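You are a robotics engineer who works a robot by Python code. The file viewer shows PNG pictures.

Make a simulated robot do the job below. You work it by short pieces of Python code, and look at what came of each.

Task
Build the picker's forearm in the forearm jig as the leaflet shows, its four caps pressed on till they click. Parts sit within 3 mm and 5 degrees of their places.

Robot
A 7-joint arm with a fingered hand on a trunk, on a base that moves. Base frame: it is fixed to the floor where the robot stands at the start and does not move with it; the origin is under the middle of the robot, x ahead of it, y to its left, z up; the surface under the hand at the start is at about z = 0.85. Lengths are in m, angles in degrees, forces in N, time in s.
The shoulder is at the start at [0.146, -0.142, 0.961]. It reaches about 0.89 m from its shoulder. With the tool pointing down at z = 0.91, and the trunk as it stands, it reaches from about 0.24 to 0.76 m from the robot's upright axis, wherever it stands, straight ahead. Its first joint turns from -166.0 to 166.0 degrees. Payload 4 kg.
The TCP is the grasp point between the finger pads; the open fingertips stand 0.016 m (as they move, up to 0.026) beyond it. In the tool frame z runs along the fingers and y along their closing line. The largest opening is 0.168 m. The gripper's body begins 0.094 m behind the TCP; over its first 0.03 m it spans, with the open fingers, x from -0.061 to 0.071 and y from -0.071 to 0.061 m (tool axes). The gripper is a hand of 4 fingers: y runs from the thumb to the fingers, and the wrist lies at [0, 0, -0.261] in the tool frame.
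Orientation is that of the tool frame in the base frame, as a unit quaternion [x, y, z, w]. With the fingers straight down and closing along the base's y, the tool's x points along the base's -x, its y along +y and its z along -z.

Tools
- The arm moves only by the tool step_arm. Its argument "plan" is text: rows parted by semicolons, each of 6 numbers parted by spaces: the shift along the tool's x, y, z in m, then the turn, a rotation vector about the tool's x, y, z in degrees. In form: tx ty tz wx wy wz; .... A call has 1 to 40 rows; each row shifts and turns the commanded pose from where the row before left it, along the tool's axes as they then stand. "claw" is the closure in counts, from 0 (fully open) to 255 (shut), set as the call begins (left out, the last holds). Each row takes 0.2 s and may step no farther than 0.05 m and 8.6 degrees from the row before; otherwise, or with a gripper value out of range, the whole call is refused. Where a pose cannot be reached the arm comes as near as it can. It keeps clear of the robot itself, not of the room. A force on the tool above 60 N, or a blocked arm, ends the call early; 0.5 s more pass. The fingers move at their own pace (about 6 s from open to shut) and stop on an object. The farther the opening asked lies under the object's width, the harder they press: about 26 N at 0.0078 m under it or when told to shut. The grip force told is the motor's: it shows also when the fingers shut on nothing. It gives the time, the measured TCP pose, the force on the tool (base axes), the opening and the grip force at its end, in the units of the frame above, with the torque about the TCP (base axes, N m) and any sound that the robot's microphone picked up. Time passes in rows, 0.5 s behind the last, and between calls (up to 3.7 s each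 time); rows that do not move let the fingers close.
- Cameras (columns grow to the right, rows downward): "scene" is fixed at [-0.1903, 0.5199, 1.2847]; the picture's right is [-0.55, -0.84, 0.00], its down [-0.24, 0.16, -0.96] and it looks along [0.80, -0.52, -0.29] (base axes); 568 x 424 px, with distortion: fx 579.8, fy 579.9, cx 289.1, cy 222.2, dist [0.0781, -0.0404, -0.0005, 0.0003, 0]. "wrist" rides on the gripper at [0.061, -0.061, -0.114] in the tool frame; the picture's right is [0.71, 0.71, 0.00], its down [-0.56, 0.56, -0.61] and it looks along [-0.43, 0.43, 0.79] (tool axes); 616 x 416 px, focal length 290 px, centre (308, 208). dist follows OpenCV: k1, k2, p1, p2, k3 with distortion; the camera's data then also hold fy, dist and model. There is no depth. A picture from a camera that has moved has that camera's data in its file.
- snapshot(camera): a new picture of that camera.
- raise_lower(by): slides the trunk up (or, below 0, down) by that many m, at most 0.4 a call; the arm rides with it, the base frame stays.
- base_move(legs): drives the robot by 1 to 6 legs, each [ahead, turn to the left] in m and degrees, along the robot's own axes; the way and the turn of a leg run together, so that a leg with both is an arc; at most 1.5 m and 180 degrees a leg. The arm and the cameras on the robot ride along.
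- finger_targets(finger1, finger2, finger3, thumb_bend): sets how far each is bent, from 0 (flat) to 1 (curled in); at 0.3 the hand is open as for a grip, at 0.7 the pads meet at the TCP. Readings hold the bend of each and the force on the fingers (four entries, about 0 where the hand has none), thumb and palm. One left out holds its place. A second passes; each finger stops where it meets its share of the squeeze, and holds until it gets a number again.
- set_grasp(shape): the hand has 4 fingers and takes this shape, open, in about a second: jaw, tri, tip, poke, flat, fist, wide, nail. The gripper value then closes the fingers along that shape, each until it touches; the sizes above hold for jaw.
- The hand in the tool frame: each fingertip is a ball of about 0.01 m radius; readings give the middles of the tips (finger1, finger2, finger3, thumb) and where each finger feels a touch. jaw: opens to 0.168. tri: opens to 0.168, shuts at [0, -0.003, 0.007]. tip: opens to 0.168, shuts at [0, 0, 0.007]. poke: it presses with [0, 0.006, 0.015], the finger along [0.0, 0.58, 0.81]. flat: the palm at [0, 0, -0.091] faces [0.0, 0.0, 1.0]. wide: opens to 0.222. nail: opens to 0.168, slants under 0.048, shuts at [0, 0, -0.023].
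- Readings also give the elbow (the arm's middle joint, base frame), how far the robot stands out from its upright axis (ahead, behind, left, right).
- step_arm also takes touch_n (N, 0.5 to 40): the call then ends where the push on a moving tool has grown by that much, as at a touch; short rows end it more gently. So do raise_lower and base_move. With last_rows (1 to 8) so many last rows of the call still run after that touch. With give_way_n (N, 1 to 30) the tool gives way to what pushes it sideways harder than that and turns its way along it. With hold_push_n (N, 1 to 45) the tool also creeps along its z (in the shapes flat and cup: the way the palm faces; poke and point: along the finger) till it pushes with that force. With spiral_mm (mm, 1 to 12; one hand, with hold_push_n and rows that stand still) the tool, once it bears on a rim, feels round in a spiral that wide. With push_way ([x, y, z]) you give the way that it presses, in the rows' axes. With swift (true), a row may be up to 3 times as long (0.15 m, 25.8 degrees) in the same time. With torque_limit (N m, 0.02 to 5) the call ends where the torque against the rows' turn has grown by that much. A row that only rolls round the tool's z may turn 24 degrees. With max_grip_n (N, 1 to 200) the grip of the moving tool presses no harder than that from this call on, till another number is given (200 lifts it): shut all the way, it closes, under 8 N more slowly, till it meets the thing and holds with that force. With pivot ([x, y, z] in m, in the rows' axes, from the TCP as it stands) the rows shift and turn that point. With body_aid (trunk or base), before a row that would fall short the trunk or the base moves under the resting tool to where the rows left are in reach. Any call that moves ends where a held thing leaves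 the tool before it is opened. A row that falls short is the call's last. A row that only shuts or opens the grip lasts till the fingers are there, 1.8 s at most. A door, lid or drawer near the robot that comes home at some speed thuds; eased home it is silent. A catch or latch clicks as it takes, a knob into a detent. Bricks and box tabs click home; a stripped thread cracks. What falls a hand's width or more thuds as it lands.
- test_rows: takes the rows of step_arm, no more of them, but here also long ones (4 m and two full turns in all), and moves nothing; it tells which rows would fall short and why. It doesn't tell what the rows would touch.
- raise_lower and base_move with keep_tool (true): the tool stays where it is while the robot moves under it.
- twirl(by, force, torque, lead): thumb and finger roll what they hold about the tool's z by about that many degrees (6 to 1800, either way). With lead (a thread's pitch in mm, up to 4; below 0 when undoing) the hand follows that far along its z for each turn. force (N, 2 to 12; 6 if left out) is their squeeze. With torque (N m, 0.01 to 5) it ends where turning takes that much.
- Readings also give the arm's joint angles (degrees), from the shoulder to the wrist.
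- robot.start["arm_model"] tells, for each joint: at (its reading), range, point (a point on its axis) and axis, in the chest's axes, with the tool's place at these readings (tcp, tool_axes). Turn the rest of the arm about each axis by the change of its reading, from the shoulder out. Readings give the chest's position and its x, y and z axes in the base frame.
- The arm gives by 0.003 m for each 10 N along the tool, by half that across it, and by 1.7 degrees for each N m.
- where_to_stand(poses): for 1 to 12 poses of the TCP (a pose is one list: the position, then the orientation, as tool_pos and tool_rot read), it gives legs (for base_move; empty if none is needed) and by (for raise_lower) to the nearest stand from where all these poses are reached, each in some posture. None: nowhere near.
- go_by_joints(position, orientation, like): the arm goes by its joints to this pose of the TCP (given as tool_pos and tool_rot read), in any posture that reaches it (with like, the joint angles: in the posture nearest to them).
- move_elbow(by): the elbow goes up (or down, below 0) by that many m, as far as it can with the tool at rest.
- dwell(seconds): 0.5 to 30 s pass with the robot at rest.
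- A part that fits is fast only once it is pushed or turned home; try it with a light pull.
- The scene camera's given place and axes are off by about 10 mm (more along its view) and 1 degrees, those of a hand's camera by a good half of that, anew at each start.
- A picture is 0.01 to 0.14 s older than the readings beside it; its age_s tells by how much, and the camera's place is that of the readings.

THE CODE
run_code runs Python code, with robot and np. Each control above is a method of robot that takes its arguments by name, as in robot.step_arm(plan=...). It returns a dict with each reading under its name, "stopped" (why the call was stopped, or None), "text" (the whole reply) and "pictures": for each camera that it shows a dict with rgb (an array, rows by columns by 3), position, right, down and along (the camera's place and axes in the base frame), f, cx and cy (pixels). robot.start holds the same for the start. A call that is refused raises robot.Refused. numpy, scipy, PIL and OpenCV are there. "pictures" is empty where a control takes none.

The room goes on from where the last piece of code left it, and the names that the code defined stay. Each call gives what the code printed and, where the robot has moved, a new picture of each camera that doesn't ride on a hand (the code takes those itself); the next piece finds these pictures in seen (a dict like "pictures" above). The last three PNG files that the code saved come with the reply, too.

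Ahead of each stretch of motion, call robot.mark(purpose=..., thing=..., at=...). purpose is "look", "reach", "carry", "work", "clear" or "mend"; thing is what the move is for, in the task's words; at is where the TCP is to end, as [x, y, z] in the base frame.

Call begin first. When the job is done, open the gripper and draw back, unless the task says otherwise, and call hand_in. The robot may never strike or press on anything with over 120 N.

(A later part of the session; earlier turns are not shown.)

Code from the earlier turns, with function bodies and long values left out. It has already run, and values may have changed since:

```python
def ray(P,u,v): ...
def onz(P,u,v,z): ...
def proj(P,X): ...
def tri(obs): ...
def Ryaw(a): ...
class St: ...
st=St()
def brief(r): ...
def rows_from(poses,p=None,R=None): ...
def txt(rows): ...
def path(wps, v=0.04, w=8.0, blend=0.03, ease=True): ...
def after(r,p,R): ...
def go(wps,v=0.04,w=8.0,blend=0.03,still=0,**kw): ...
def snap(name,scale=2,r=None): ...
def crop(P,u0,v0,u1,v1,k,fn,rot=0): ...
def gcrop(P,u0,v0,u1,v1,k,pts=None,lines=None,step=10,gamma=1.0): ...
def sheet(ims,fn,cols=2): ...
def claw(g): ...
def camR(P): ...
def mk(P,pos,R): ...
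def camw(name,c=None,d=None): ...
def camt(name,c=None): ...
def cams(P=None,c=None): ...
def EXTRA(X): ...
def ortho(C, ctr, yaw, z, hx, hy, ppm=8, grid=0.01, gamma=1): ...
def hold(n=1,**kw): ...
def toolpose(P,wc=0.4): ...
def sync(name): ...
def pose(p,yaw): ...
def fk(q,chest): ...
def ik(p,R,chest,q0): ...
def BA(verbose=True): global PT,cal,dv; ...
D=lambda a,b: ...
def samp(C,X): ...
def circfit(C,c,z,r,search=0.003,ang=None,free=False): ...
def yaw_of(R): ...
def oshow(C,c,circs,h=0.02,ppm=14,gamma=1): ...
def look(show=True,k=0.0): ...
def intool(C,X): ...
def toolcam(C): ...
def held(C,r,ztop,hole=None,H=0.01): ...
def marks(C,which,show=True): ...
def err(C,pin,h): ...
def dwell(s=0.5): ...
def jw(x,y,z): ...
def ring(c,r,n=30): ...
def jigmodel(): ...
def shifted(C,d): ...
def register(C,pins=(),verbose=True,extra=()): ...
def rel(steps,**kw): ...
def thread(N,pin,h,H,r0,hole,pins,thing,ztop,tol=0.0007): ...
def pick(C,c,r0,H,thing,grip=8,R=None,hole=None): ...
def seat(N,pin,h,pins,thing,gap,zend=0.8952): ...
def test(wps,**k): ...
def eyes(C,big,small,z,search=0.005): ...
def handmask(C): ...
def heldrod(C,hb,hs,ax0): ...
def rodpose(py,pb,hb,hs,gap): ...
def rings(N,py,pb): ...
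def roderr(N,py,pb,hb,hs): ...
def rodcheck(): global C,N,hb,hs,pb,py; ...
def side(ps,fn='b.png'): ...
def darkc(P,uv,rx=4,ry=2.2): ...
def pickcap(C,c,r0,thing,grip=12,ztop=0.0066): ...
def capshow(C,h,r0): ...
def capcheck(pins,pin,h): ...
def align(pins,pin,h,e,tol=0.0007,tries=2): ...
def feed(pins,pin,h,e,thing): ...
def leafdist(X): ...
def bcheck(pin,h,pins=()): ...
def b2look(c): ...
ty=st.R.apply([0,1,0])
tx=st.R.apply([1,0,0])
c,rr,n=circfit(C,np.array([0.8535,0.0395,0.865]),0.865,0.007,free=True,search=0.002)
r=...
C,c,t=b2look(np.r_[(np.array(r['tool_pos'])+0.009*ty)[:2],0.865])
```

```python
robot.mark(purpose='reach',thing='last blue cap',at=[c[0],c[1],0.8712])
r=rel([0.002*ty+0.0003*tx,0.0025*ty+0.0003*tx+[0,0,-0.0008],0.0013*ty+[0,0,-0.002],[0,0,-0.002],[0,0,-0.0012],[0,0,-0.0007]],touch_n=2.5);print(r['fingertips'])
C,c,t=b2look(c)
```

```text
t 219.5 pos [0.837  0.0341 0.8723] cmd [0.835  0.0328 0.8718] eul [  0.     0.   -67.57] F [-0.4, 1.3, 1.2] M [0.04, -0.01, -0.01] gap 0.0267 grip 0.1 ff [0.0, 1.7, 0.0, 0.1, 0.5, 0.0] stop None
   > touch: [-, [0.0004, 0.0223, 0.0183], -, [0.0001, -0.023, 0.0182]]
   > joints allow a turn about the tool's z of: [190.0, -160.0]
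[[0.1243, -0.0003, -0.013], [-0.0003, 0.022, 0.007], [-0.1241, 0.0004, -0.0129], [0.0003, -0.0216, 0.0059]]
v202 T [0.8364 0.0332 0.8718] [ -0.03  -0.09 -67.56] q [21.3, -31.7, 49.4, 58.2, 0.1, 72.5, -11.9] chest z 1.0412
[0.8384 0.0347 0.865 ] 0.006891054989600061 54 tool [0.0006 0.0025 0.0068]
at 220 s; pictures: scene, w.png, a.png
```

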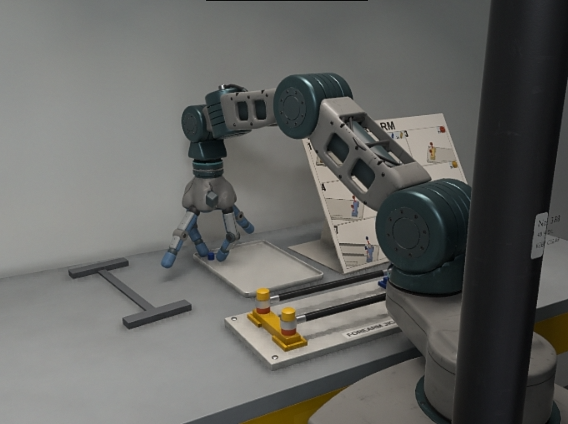

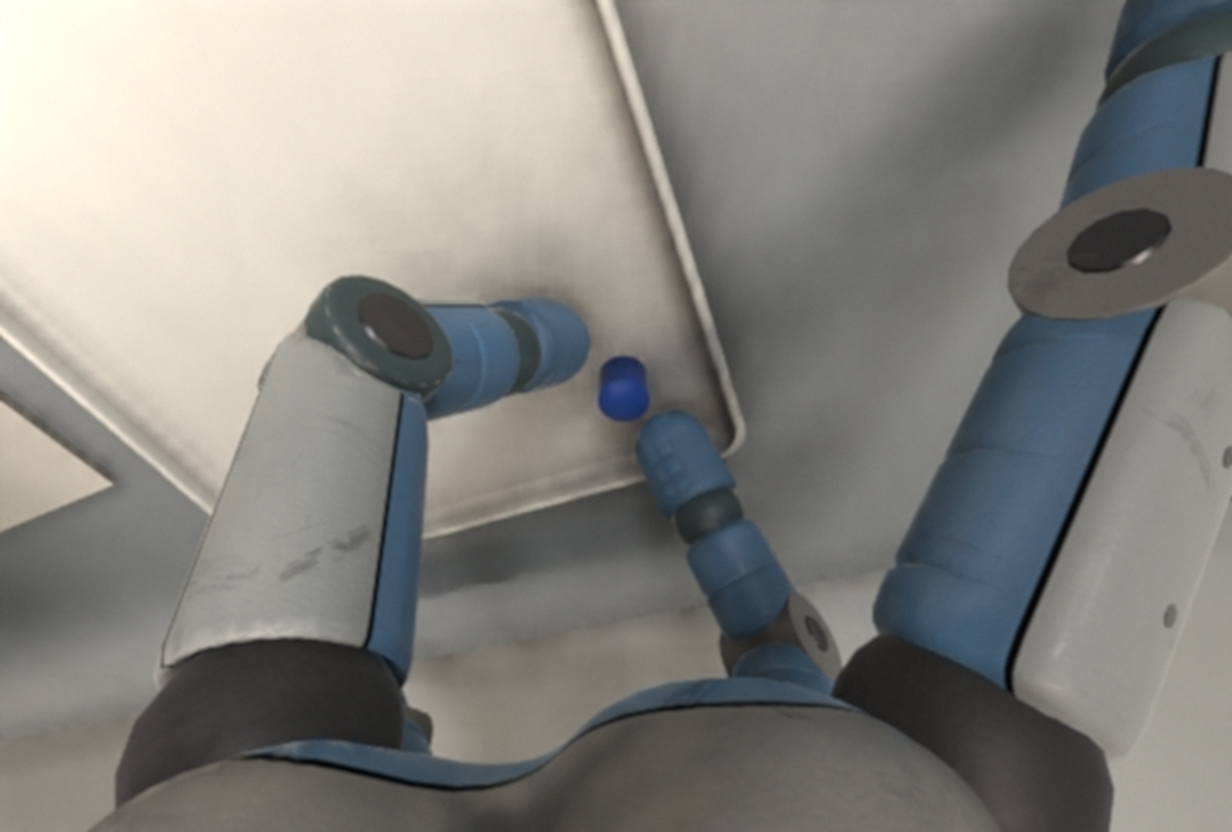

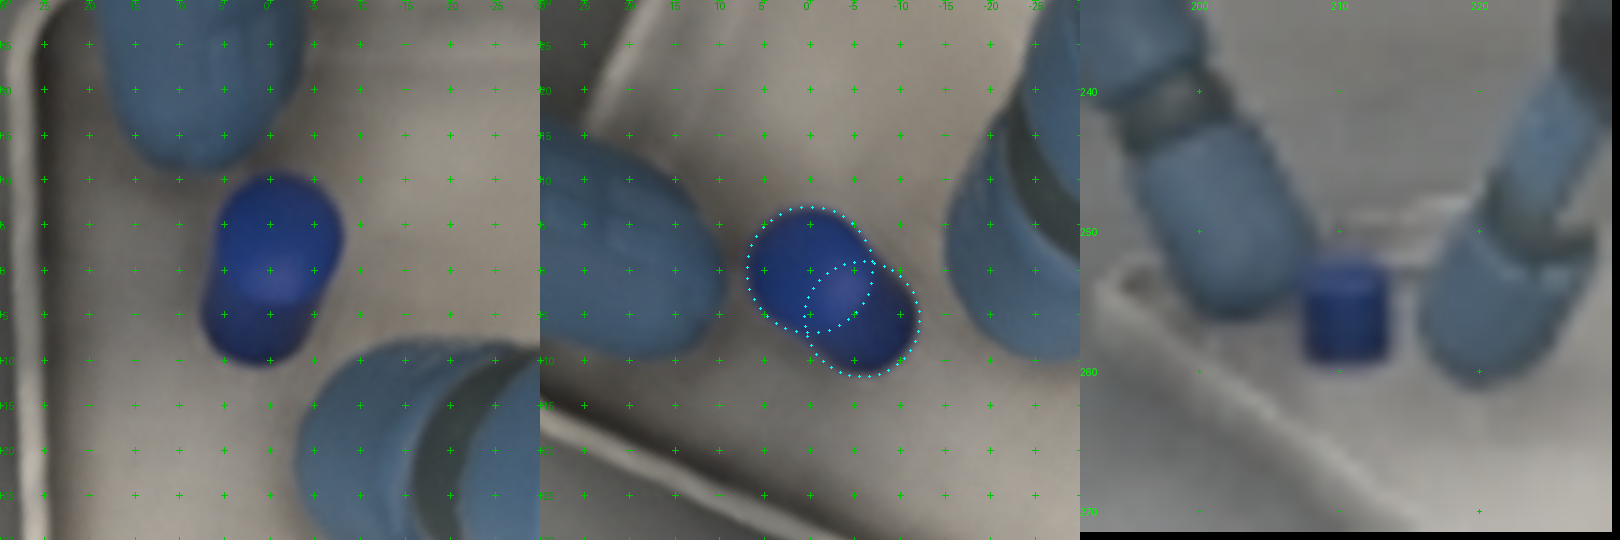

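```python
r=hold(1,claw=claw(0.006),max_grip_n=8);print(r['fingertips'])
ff=r['finger forces']
C=look(0);h,a0=held(C,0.007,0.007,H=0.012)
if min(ff[1],ff[4])>2 and abs(h[0])<0.0025:
    robot.mark(purpose='carry',thing='last blue cap',at=[PT['pBN'][0],PT['pBN'][1],0.94])
    r=rel([[0,0,0.002],[0,0,0.004],[-0.001,0,0.006],[-0.002,0,0.005]]);print(r['fingertips'])
C=look();h,a=held(C,0.007,0.007,H=0.012)
Sn=robot.snapshot(camera='scene')['pictures']['scene'];q=proj(cams(),C['T'][0]-[0,0,0.012])[0]
b=gcrop(Sn,*np.round(q-[20,20]),*np.round(q+[20,20]),14,gamma=0.7)
sheet([a0,a,b],'a.png',3)
```

```text
t 220.4 pos [0.8363 0.0338 0.8714] cmd [0.835  0.0328 0.8718] eul [  0.     0.   -67.57] F [-0.1, -0.5, 0.6] M [-0.03, 0.02, 0.0] gap 0.016 grip 3.4 ff [0.0, 4.2, 0.0, 0.0, 4.4, 0.0] stop None
   > mean force: [-0.2, -0.09, 0.95]
   > touch: [-, [0.0019, 0.0053, 0.005], -, [0.0012, -0.0071, 0.0052]]
   > joints allow a turn about the tool's z of: [190.0, -160.0]
[[0.1157, -0.0002, -0.006], [0.0002, 0.0144, 0.0049], [-0.1139, -0.0005, -0.0049], [0.0, -0.015, 0.0052]]
v203 T [0.8368 0.0334 0.8711] [ -0.02  -0.06 -67.57] q [21.3, -31.7, 49.5, 58.2, 0.1, 72.4, -11.9] chest z 1.0411
held outer [-0.0009  0.0006 -0.007 ] r 0.0070 n 37
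t 221.6 pos [0.8344 0.0325 0.8875] cmd [0.832  0.0328 0.8888] eul [  0.     0.   -67.57] F [0.5, -0.6, 0.4] M [-0.03, 0.0, 0.02] gap 0.0158 grip 3.4 ff [0.0, 1.9, 0.0, 0.0, 1.7, 0.0] stop None
   > touch: [-, [0.0019, 0.0055, 0.0047], -, [0.0013, -0.0077, 0.0059]]
   > joints allow a turn about the tool's z of: [190.0, -160.0]
[[0.1089, 0.0005, -0.0006], [0.0002, 0.0144, 0.0049], [-0.1087, 0.0006, -0.0006], [0.0003, -0.0152, 0.006]]
v204 T [0.8347 0.033  0.8881] [ -0.01  -0.05 -67.45] q [21.1, -31.3, 47.7, 57.9, 0.1, 74.5, -12.1] chest z 1.0411
held outer [-0.0011  0.0002 -0.007 ] r 0.0069 n 41
at 222 s; pictures: scene, w.png, a.png
```

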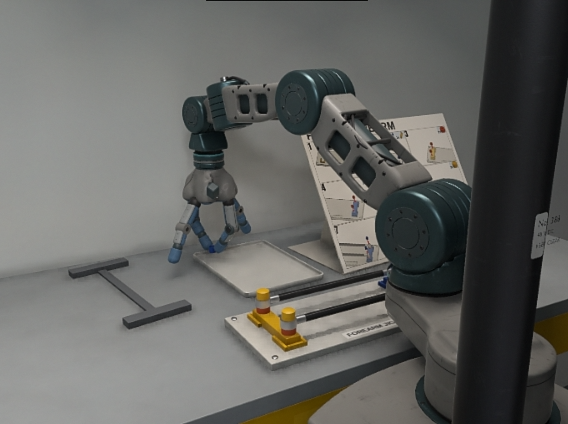

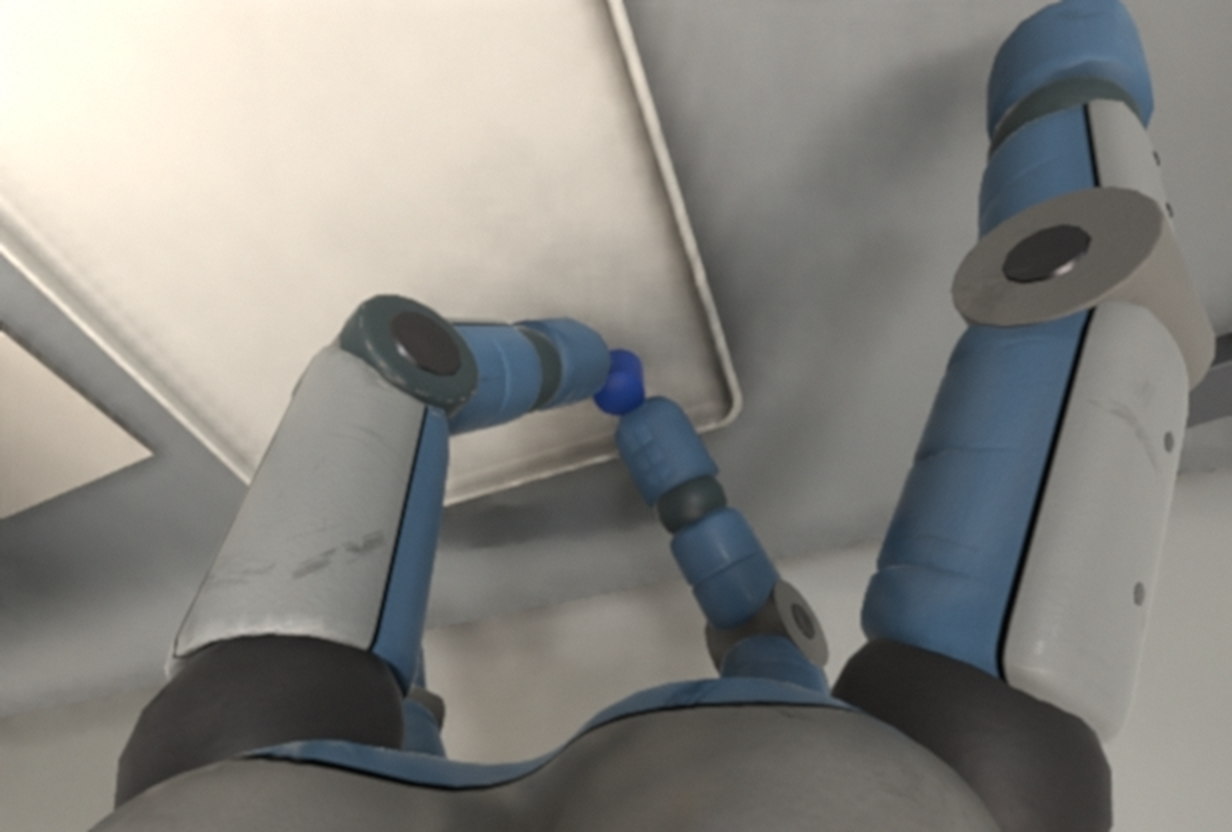

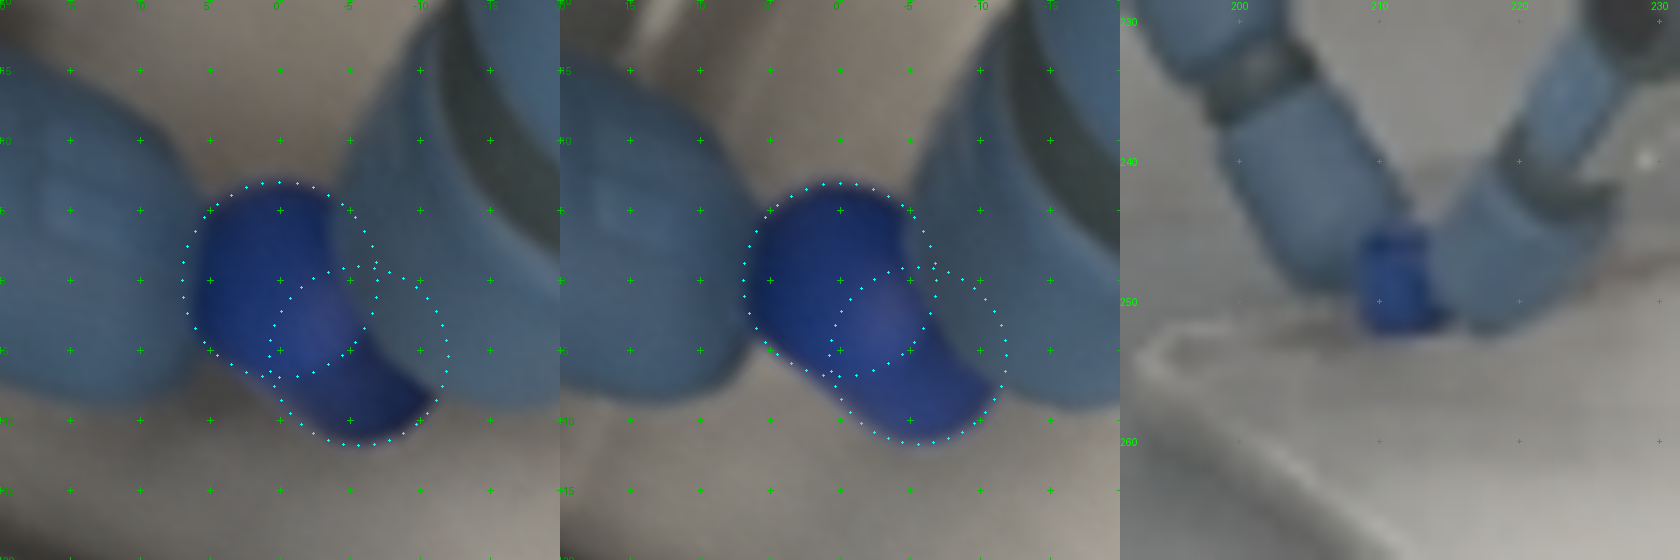

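```python
pin=PT['pBN'];g=pin+[0,0,0.019+0.019]
for yw in (-78,-85):
    R=Ryaw(yw);gg=g-R.apply([h[0],h[1],0])
    wps=[(np.array([0.78,0.033,0.92]),st.R),(np.array([0.57,0.0,0.955]),Ryaw(-72)),(gg+[0.012,0.014,0.01],R),(gg,R)]
    poses,rows=path(wps,v=0.016,blend=0.05)
    md=min(leafdist(p+Rr.apply([-0.115,0,-0.005])) for p,Rr in poses);print(md,len(rows))
    if md>0.03 and len(rows)<=40 and test(wps,v=0.016,blend=0.05):
        r=go(wps,v=0.016,blend=0.05);print(r['fingertips']);break
C=look();h,a=held(C,0.007,0.007,H=0.012)
ims=[a]
if np.hypot(*(C['T'][0]-pin)[:2])<0.01:
    N=register(C,['eBN']);e=err(N,pin,h+[0,0,0.012])
    cc,rr,n=circfit(C,PT['eBN'],0.8994,0.009,free=True);print(cc,rr,n);err(C,np.r_[cc[:2],0.907],h+[0,0,0.012])
    ims.append(oshow(C,pin,[(cc,rr),(np.r_[cc[:2],0.907],0.0021)],h=0.016,ppm=16))
    Sn=robot.snapshot(camera='scene')['pictures']['scene'];q=proj(cams(),pin)[0]
    ims.append(gcrop(Sn,*np.round(q-[18,22]),*np.round(q+[18,14]),14,gamma=0.7))
sheet(ims,'a.png',3)
```

```text
0.0422057343119666 36
36 every row is in reach
fingertips at the last pose, as now bent (base frame): [[0.41, -0.054, 0.947], [0.447, -0.158, 0.941], [0.456, -0.267, 0.947], [0.418, -0.164, 0.94]]
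t 229.1 pos [ 0.4333 -0.1605  0.9457] cmd [ 0.4308 -0.1599  0.945 ] eul [ -0.16   0.02 -77.5 ] F [1.1, 0.5, 0.3] M [0.0, -0.02, 0.0] gap 0.0158 grip 4.2 ff [0.1, 1.7, 0.1, 0.0, 1.7, 0.0] stop None
   > touch: [-, [0.0025, 0.0063, 0.0052], -, [0.0007, -0.0068, 0.0061]]
   > joints allow a turn about the tool's z of: [190.0, -160.0]
[[0.1089, 0.0005, -0.0006], [0.0002, 0.0144, 0.0049], [-0.1087, 0.0006, -0.0006], [0.0003, -0.0152, 0.006]]
v205 T [ 0.4335 -0.1607  0.9459] [ -0.23   0.04 -77.52] q [74.5, -73.8, -22.7, 138.1, -0.1, 64.8, -12.9] chest z 1.041
held outer [-0.0011  0.0003 -0.007 ] r 0.0068 n 46
reg [-0.04  0.49  2.68] [ 0.03 -0.09 -0.02] T [ 0.4335 -0.1603  0.9485] sd [0.17 0.28 0.5 ] [('ex1', 6, 0.34), ('ex-1', 28, -0.25), ('ey-1', 20, -0.19), ('s-1-1', 30, 0.1)] [('eBN', 43, [-1.99, -0.86])]
err [-0.0027  0.0003 -0.0226]
[ 0.4308 -0.1578  0.8994] 0.00920479194210393 43
err [-0.0027  0.0018 -0.0199]
at 229 s; pictures: scene, w.png, a.png
```

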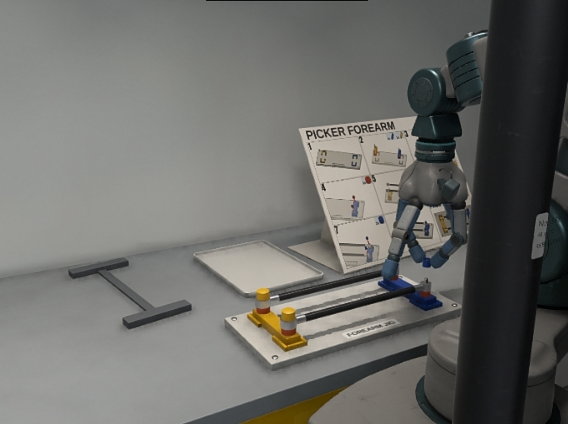

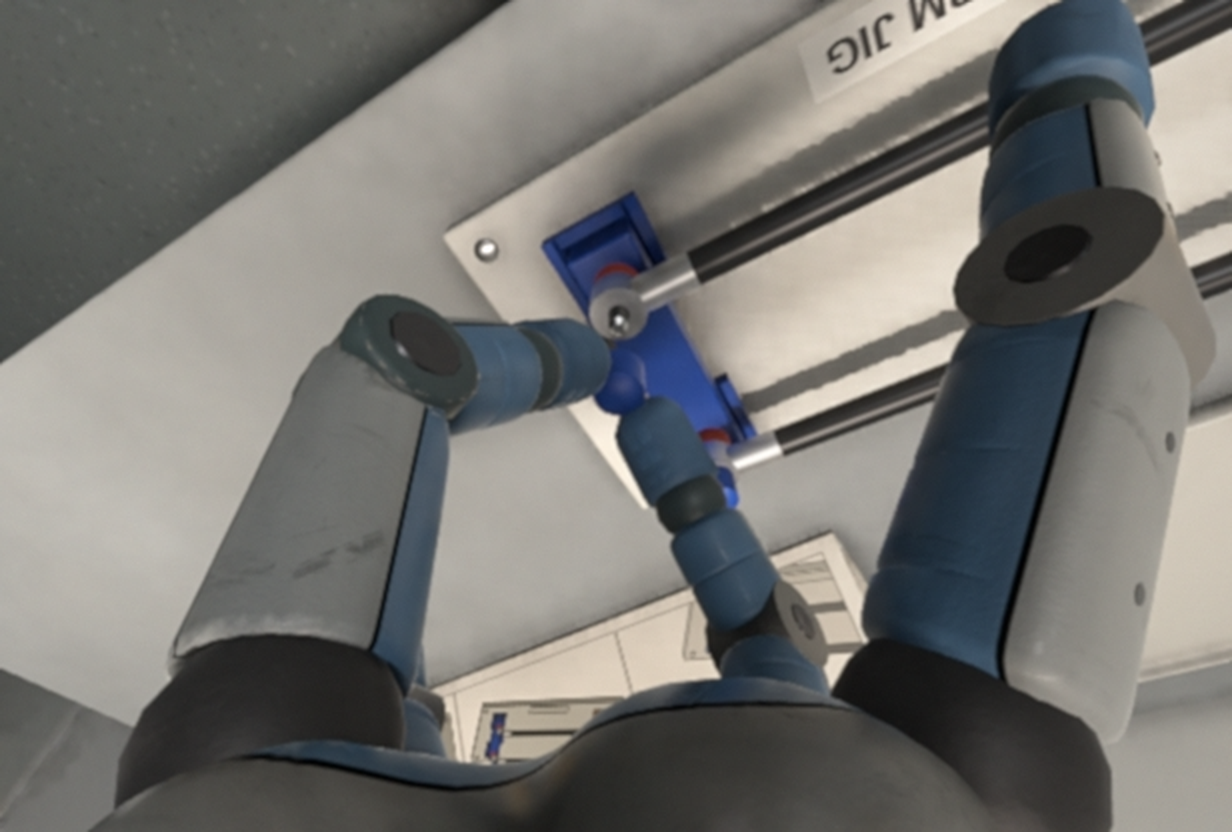

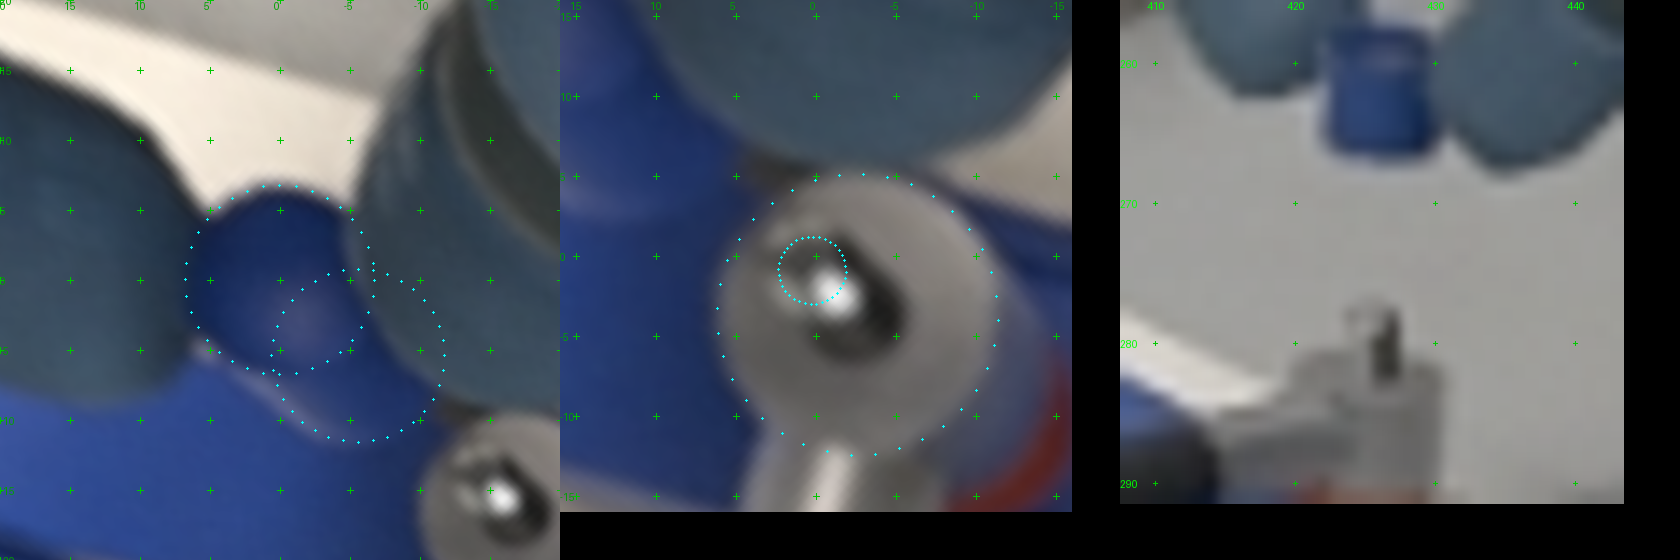

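```python
N=register(C,[]);cc,rr,n=circfit(N,PT['eBN'],0.8994,0.009,free=True);print(cc,rr,n)
pin=np.r_[cc[:2],0.907];PT['pBN']=pin.copy();PT['eBN']=cc.copy()
e=err(N,pin,h+[0,0,0.012])
k=0.75;d=np.array([k*e[0],k*e[1],0]);dz=e[2]+0.0048
r=rel([0.4*d+[0,0,0.15*dz],0.4*d+[0,0,0.3*dz],0.2*d+[0,0,0.3*dz],[0,0,0.17*dz],[0,0,0.08*dz]])
C,N,e=bcheck(pin,h)
```

```text
reg [-0.1   1.04  3.89] [ 0.03 -0.02 -0.02] T [ 0.4334 -0.1597  0.9497] sd [0.16 0.27 0.44] [('ex1', 15, 0.24), ('ex-1', 28, -0.2), ('ey-1', 20, -0.06), ('s-1-1', 30, -0.01)] []
[ 0.4324 -0.1578  0.8994] 0.009424242159025806 43
err [-0.001   0.0007 -0.0237]
t 230.6 pos [ 0.433  -0.1592  0.9263] cmd [ 0.4301 -0.1594  0.926 ] eul [ -0.32   0.04 -77.5 ] F [0.5, -0.2, 0.5] M [0.0, 0.02, -0.03] gap 0.0158 grip 3.5 ff [0.0, 1.8, 0.0, 0.0, 1.8, 0.0] stop None
   > touch: [-, [0.0025, 0.0064, 0.0053], -, [0.0012, -0.0074, 0.0052]]
   > joints allow a turn about the tool's z of: [180.0, -160.0]
v206 T [ 0.4327 -0.1589  0.9267] [ -0.25   0.02 -77.47] q [80.3, -81.0, -17.3, 137.9, 0.0, 59.7, -11.6] chest z 1.0412
reg [-0.35 -1.29 -0.05] [-0.   -0.   -0.05] T [ 0.4324 -0.1602  0.9266] sd [0.14 0.24 0.37] [('ex1', 12, 0.09), ('ex-1', 29, -0.24), ('ey-1', 22, 0.17), ('s-1-1', 30, 0.2)] []
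err [ 0.0001  0.0012 -0.0006]
err [-0.0003 -0.0001 -0.0007]
at 231 s; pictures: scene, w.png, a.png
```

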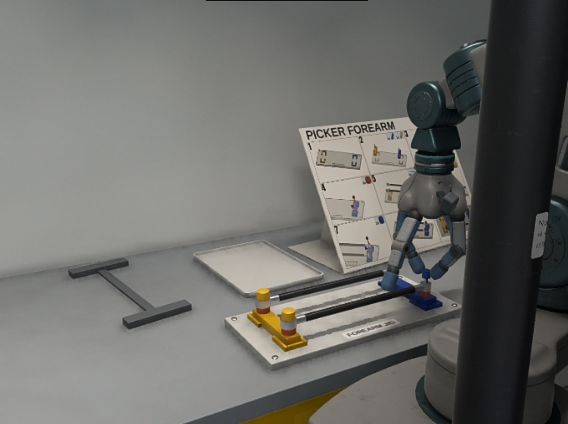

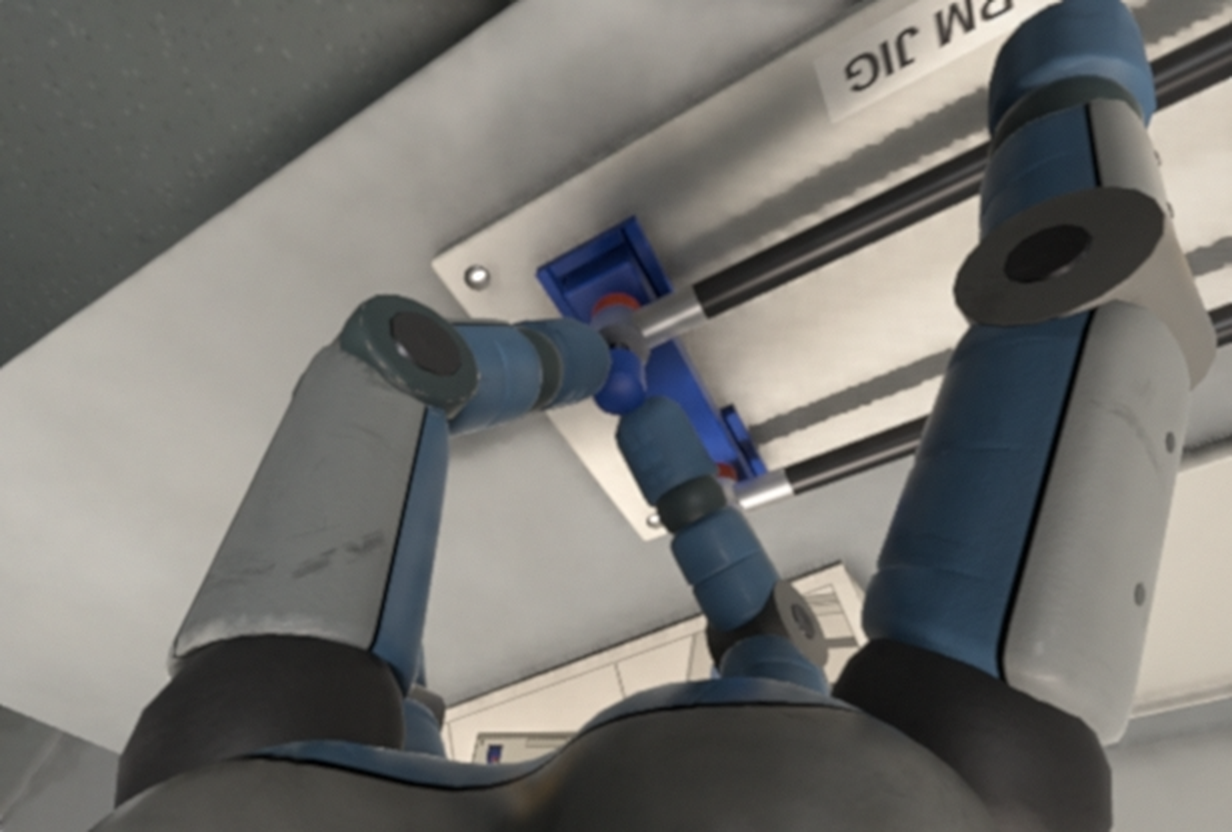

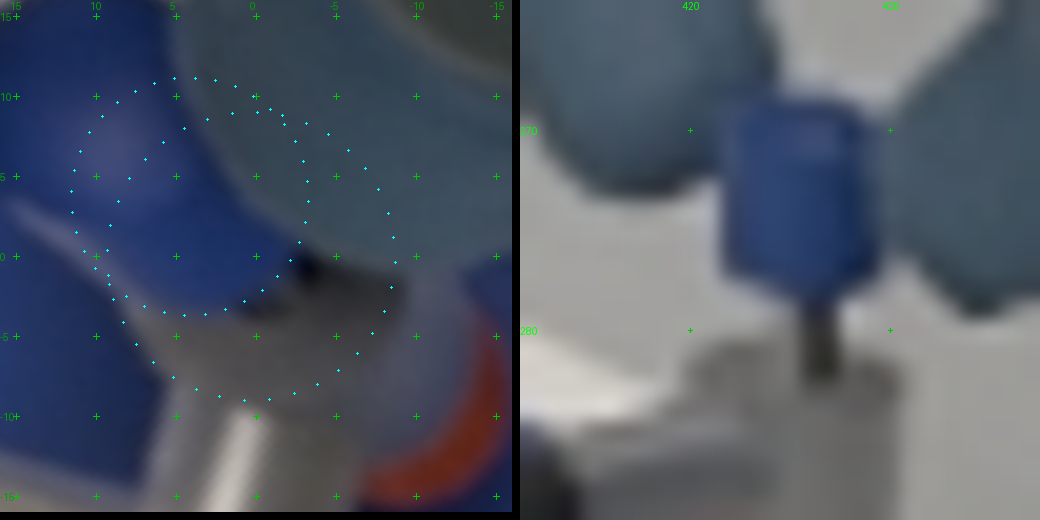

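```python
robot.mark(purpose='work',thing='blue cap on the near blue pin',at=[pin[0],pin[1],0.917])
r=rel([[-0.0002,0.0003,0],[0,0,-0.0007]]+[[0,0,-0.0013]]*6,touch_n=2.5);print(r['fingertips'],r.get('heard'))
C,N,e=bcheck(pin,h);h2,_=held(C,0.007,0.007,H=0.012)
```

```text
t 232.4 pos [ 0.4319 -0.1591  0.9194] cmd [ 0.4299 -0.1591  0.9175] eul [ -0.32   0.04 -77.5 ] F [0.0, -0.3, 0.6] M [-0.03, 0.02, -0.02] gap 0.0158 grip 3.7 ff [0.0, 1.7, 0.0, 0.0, 1.9, 0.1] stop None
   > touch: [-, [0.0028, 0.0062, 0.0055], -, [0.0015, -0.0071, 0.0067]]
   > joints allow a turn about the tool's z of: [180.0, -160.0]
[[0.1089, 0.0005, -0.0006], [0.0002, 0.0144, 0.0049], [-0.1087, 0.0006, -0.0006], [0.0003, -0.0152, 0.006]] None
v207 T [ 0.4319 -0.1592  0.9196] [ -0.3    0.03 -77.42] q [80.2, -80.8, -16.6, 138.9, 0.0, 58.0, -11.7] chest z 1.0412
reg [ 0.98 -1.52 -1.08] [-0.02  0.01 -0.06] T [ 0.4329 -0.1607  0.9185] sd [0.13 0.24 0.38] [('ex1', 9, -0.28), ('ex-1', 29, -0.26), ('ey-1', 22, 0.22), ('s-1-1', 25, 0.34)] []
err [-0.0004  0.0018  0.0075]
err [0.0006 0.0002 0.0064]
held outer [-0.0012  0.0003 -0.007 ] r 0.0069 n 42
at 232 s; pictures: scene, w.png, a.png
```

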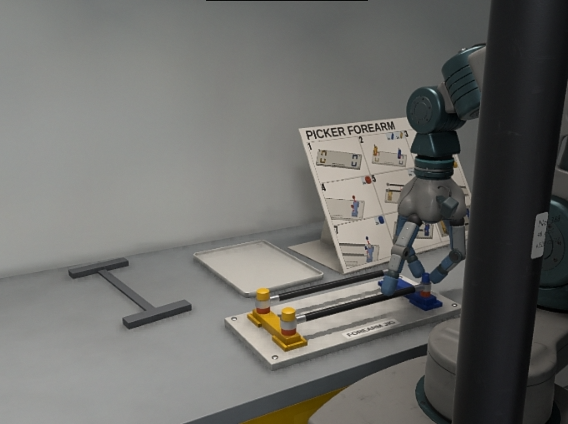

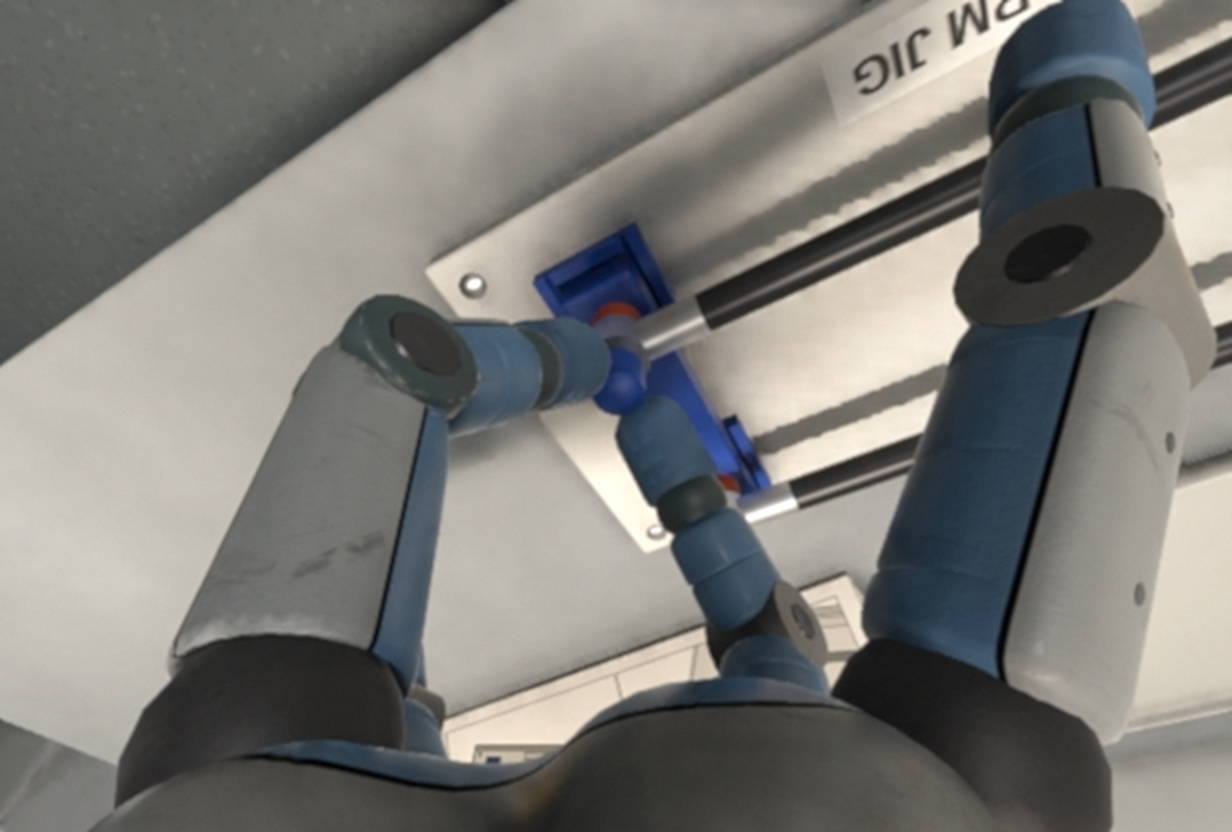

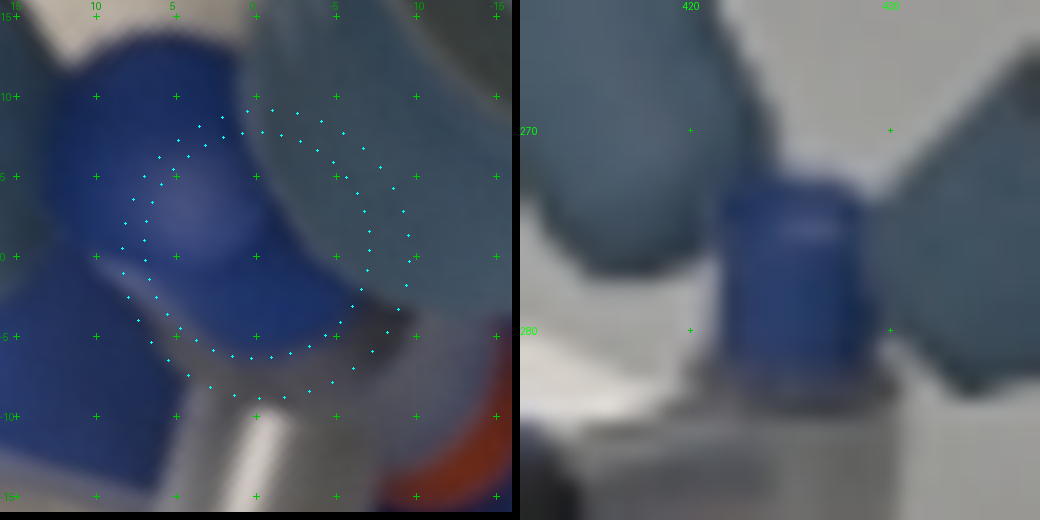

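```python
r=hold(1,claw=claw(0.003),max_grip_n=16);print(r['fingertips'],r.get('heard'))
ff=r['finger forces']
if min(ff[1],ff[4])>3.5 and not r.get('heard'):
    r=rel([[-0.0001,0.0002,-0.001]]+[[0,0,-0.0011]]*5,touch_n=14);print(r['fingertips'],r.get('heard'))
C,N,e=bcheck(pin,h);h2,_=held(C,0.007,0.007,H=0.012)
```

```text
t 233.1 pos [ 0.4318 -0.1591  0.9196] cmd [ 0.4299 -0.1591  0.9175] eul [ -0.32   0.04 -77.5 ] F [-0.7, -0.9, 0.3] M [0.01, 0.02, -0.02] gap 0.0151 grip 7.4 ff [0.0, 4.5, 0.0, 0.0, 4.8, 0.0] stop None
   > mean force: [-0.76, -0.01, -0.09]
   > touch: [-, [0.001, 0.0067, 0.006], -, [0.0004, -0.0065, 0.0052]]
   > joints allow a turn about the tool's z of: [180.0, -160.0]
[[0.101, 0.0002, 0.0027], [0.0003, 0.0135, 0.0058], [-0.104, 0.0005, 0.0026], [-0.0004, -0.0143, 0.0048]] None
t 234.8 pos [ 0.4313 -0.1599  0.9154] cmd [ 0.4298 -0.1589  0.911 ] eul [ -0.18  -0.14 -77.5 ] F [-0.2, -0.9, 8.2] M [0.01, 0.03, 0.03] gap 0.017 grip 15.7 ff [0.0, 15.7, 0.0, 0.1, 15.6, 0.1] stop None
   > touch: [-, [0.0004, 0.0059, 0.0051], -, [0.0006, -0.0068, 0.0041]]
   > joints allow a turn about the tool's z of: [180.0, -160.0]
   > heard: snap
[[0.0971, 0.0, 0.0054], [0.0002, 0.0133, 0.0049], [-0.0981, 0.0002, 0.0055], [0.0006, -0.0142, 0.0044]] snap
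v208 T [ 0.4316 -0.1604  0.9152] [ -0.21  -0.   -77.49] q [80.1, -80.6, -16.2, 139.7, 0.0, 56.7, -11.7] chest z 1.0413
reg [ 0.71 -0.11 -0.33] [ 0.01  0.01 -0.05] T [ 0.4323 -0.1605  0.9149] sd [0.14 0.21 0.36] [('s1-1', 18, -0.33), ('ex-1', 29, -0.34), ('ey-1', 21, 0.25), ('s-1-1', 20, 0.35)] []
err [0.0001 0.0015 0.0111]
err [0.0008 0.0014 0.0108]
held outer [-0.0001  0.0019 -0.007 ] r 0.0070 n 35
at 235 s; pictures: scene, w.png, a.png
```

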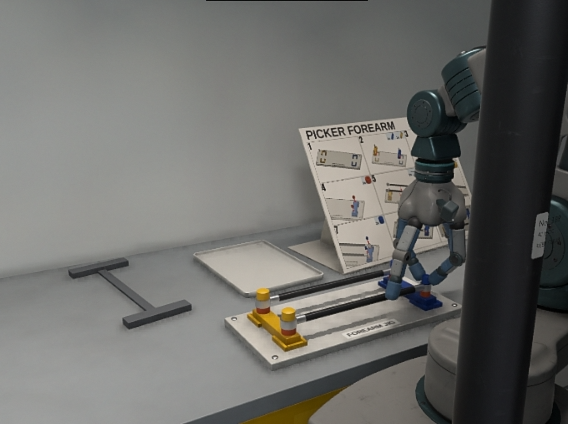

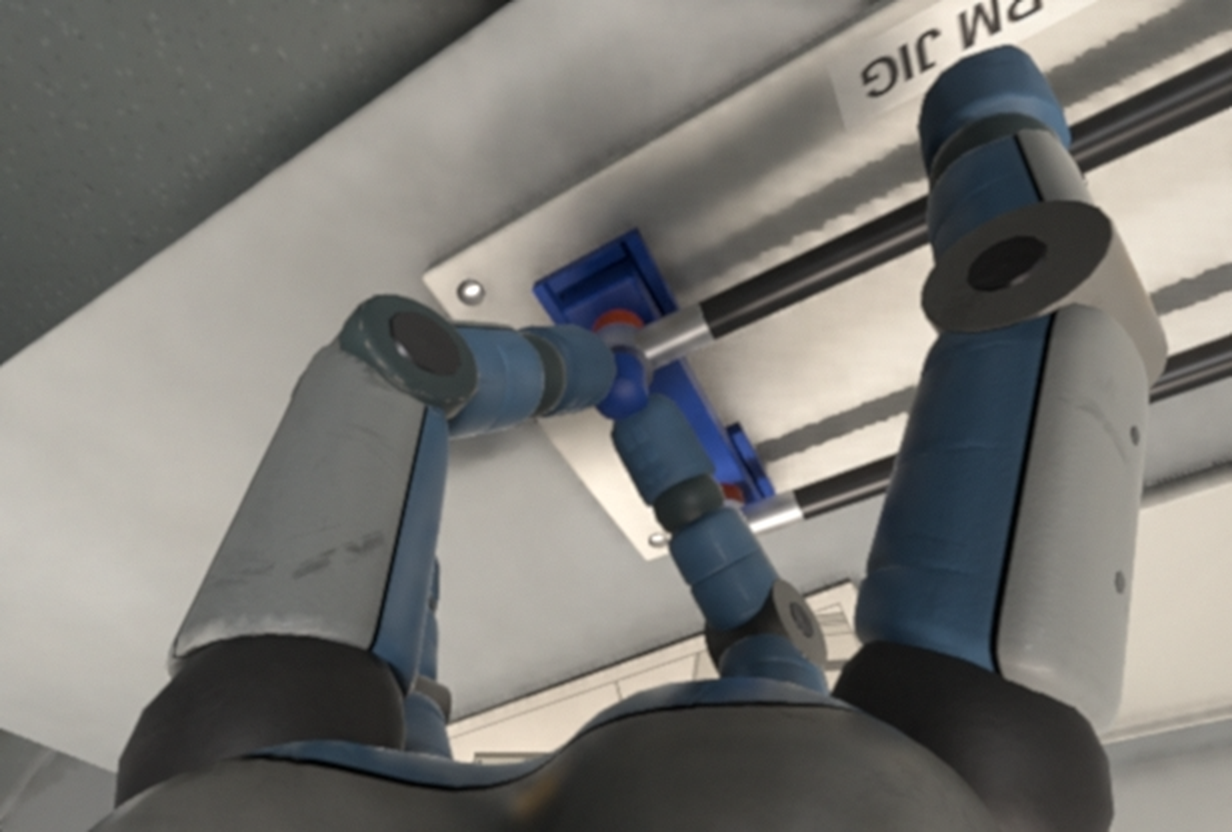

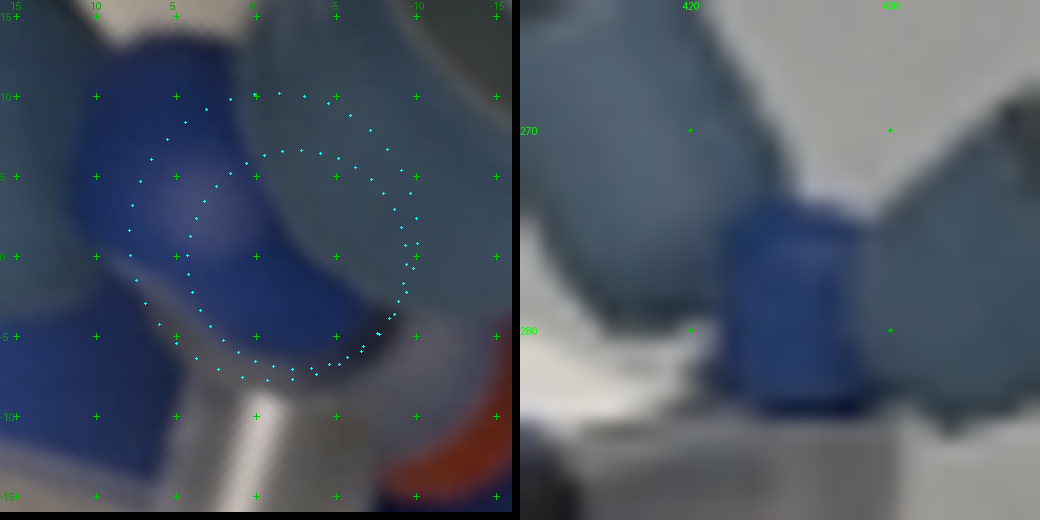

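```python
robot.mark(purpose='work',thing='light pull on the near blue cap',at=[pin[0],pin[1],0.918])
r=rel([[0,0,0.002],[0,0,0.002],[0,0,0.0014],[0,0,0],[0,0,0]]);print(r['fingertips'],r.get('heard'))
C,N,e=bcheck(pin,h);h2,_=held(C,0.007,0.005,H=0.012)
```

```text
t 236.3 pos [ 0.4319 -0.1596  0.9177] cmd [ 0.4298 -0.1589  0.9164] eul [ -0.32   0.04 -77.5 ] F [-0.6, 0.7, -1.0] M [-0.02, 0.0, 0.0] gap 0.0129 grip 7.4 ff [0.0, 5.1, 0.0, 0.0, 5.5, 0.0] stop None
   > mean force: [-0.18, -0.04, -1.23]
   > touch: [-, [0.0011, 0.0066, 0.0063], -, [0.0009, -0.007, 0.0055]]
   > joints allow a turn about the tool's z of: [180.0, -160.0]
[[0.0959, -0.0003, 0.0042], [0.0006, 0.0129, 0.0048], [-0.0981, 0.0002, 0.0055], [-0.0005, -0.0143, 0.0059]] None
v209 T [ 0.4315 -0.1601  0.917 ] [ -0.31   0.11 -77.48] q [80.1, -80.6, -16.6, 139.3, 0.0, 57.5, -11.8] chest z 1.0412
reg [ 1.01 -1.01 -0.63] [-0.11  0.02  0.02] T [ 0.4325 -0.1611  0.9164] sd [0.13 0.23 0.31] [('ex1', 10, -0.48), ('s1-1', 15, -0.15), ('ex-1', 29, -0.28), ('ey-1', 22, 0.39), ('s-1-1', 24, 0.38)] []
err [-0.      0.0021  0.0096]
err [0.001  0.0011 0.009 ]
held outer [-0.0025 -0.0005 -0.005 ] r 0.0068 n 33
at 236 s; pictures: scene, w.png, a.png
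```

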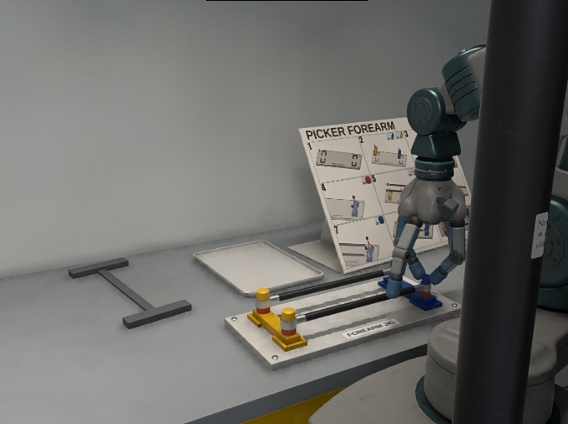

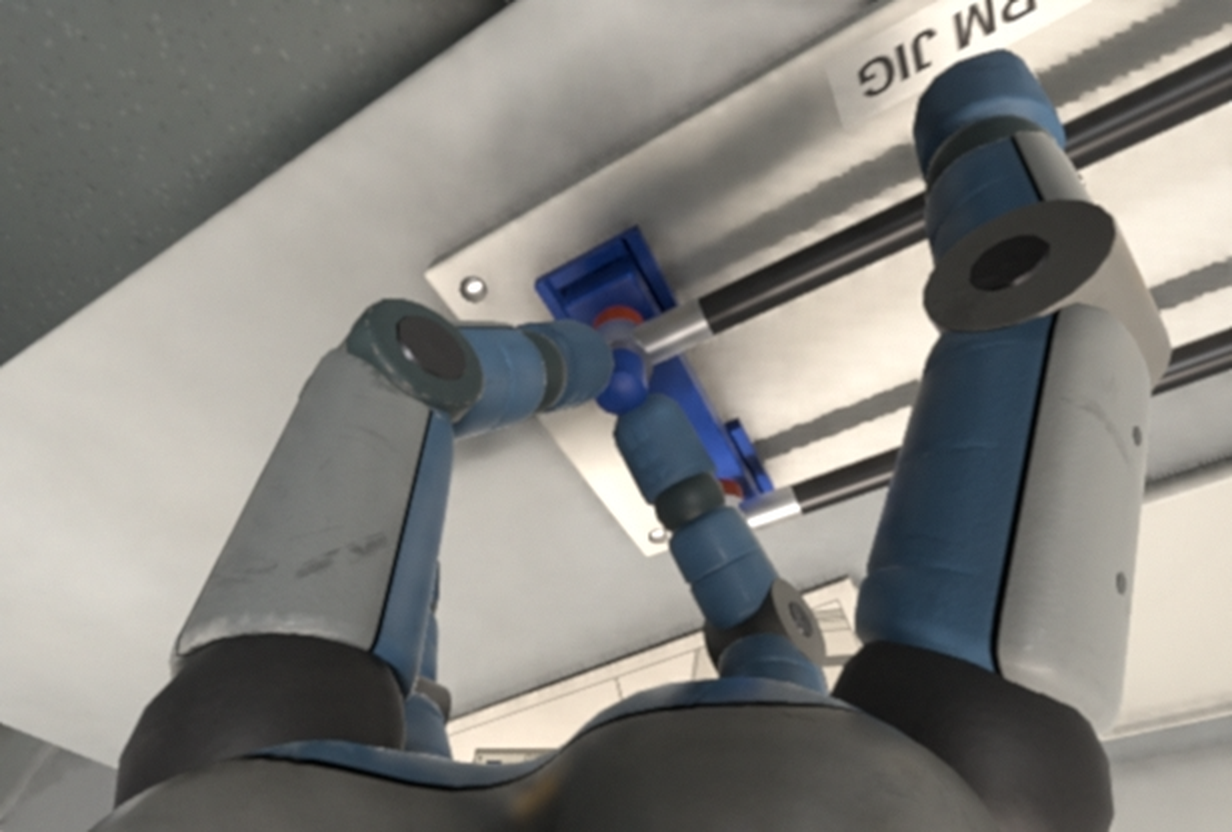

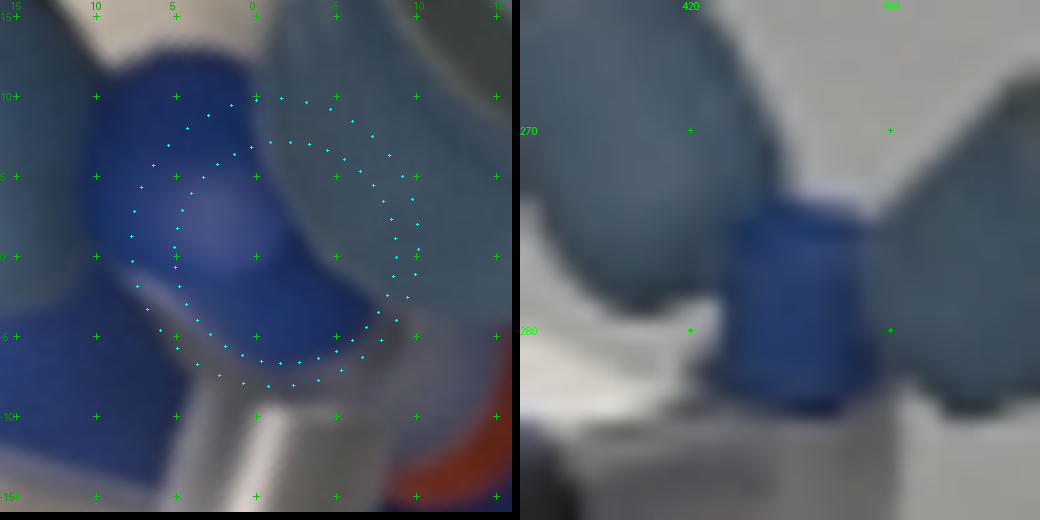

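```python
end=np.array([0.50,-0.04,1.06])
robot.mark(purpose='clear',thing='finished forearm',at=end.tolist())
r=hold(1,claw=claw(0.032));ff=r['finger forces']
wps=[(st.p+[0.002,0,0.06],st.R),(end,Ryaw(-50))]
if max(ff)<0.5 and test(wps,v=0.014,w=5,blend=0.025):
    r=go(wps,v=0.014,w=5,blend=0.025,claw=0,still=6)
C=look()
Sn=robot.snapshot(camera='scene')['pictures']['scene']
gcrop(Sn,215,245,470,375,6,gamma=0.8).save('b.png')
```

```text
t 237.6 pos [ 0.432  -0.1596  0.9179] cmd [ 0.4298 -0.1589  0.9164] eul [ -0.32   0.04 -77.5 ] F [0.7, -0.3, 0.4] M [0.01, 0.05, -0.01] gap 0.033 grip 0.0 ff [0.0, 0.0, 0.0, 0.1, 0.0, 0.0] stop None
   > mean force: [-0.29, -0.17, -0.2]
   > joints allow a turn about the tool's z of: [180.0, -160.0]
16 every row is in reach
fingertips at the last pose, as now bent (base frame): [[0.423, 0.053, 1.072], [0.521, -0.024, 1.054], [0.581, -0.134, 1.072], [0.482, -0.057, 1.055]]
t 242.1 pos [ 0.5023 -0.0409  1.0603] cmd [ 0.5  -0.04  1.06] eul [ -0.3    0.11 -49.8 ] F [-0.3, -0.9, 1.0] M [0.0, 0.02, 0.01] gap 0.1678 grip 0.0 ff [0.1, 0.0, 0.0, 0.0, 0.0, 0.0] stop None
   > mean force: [0.11, -0.05, 0.08]
   > joints allow a turn about the tool's z of: [190.0, -160.0]
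v210 T [ 0.5023 -0.0406  1.06  ] [ -0.26   0.03 -49.85] q [59.2, -83.1, -15.2, 109.0, 1.9, 86.5, -17.8] chest z 1.0412
at 242 s; pictures: scene, w.png, b.png
```

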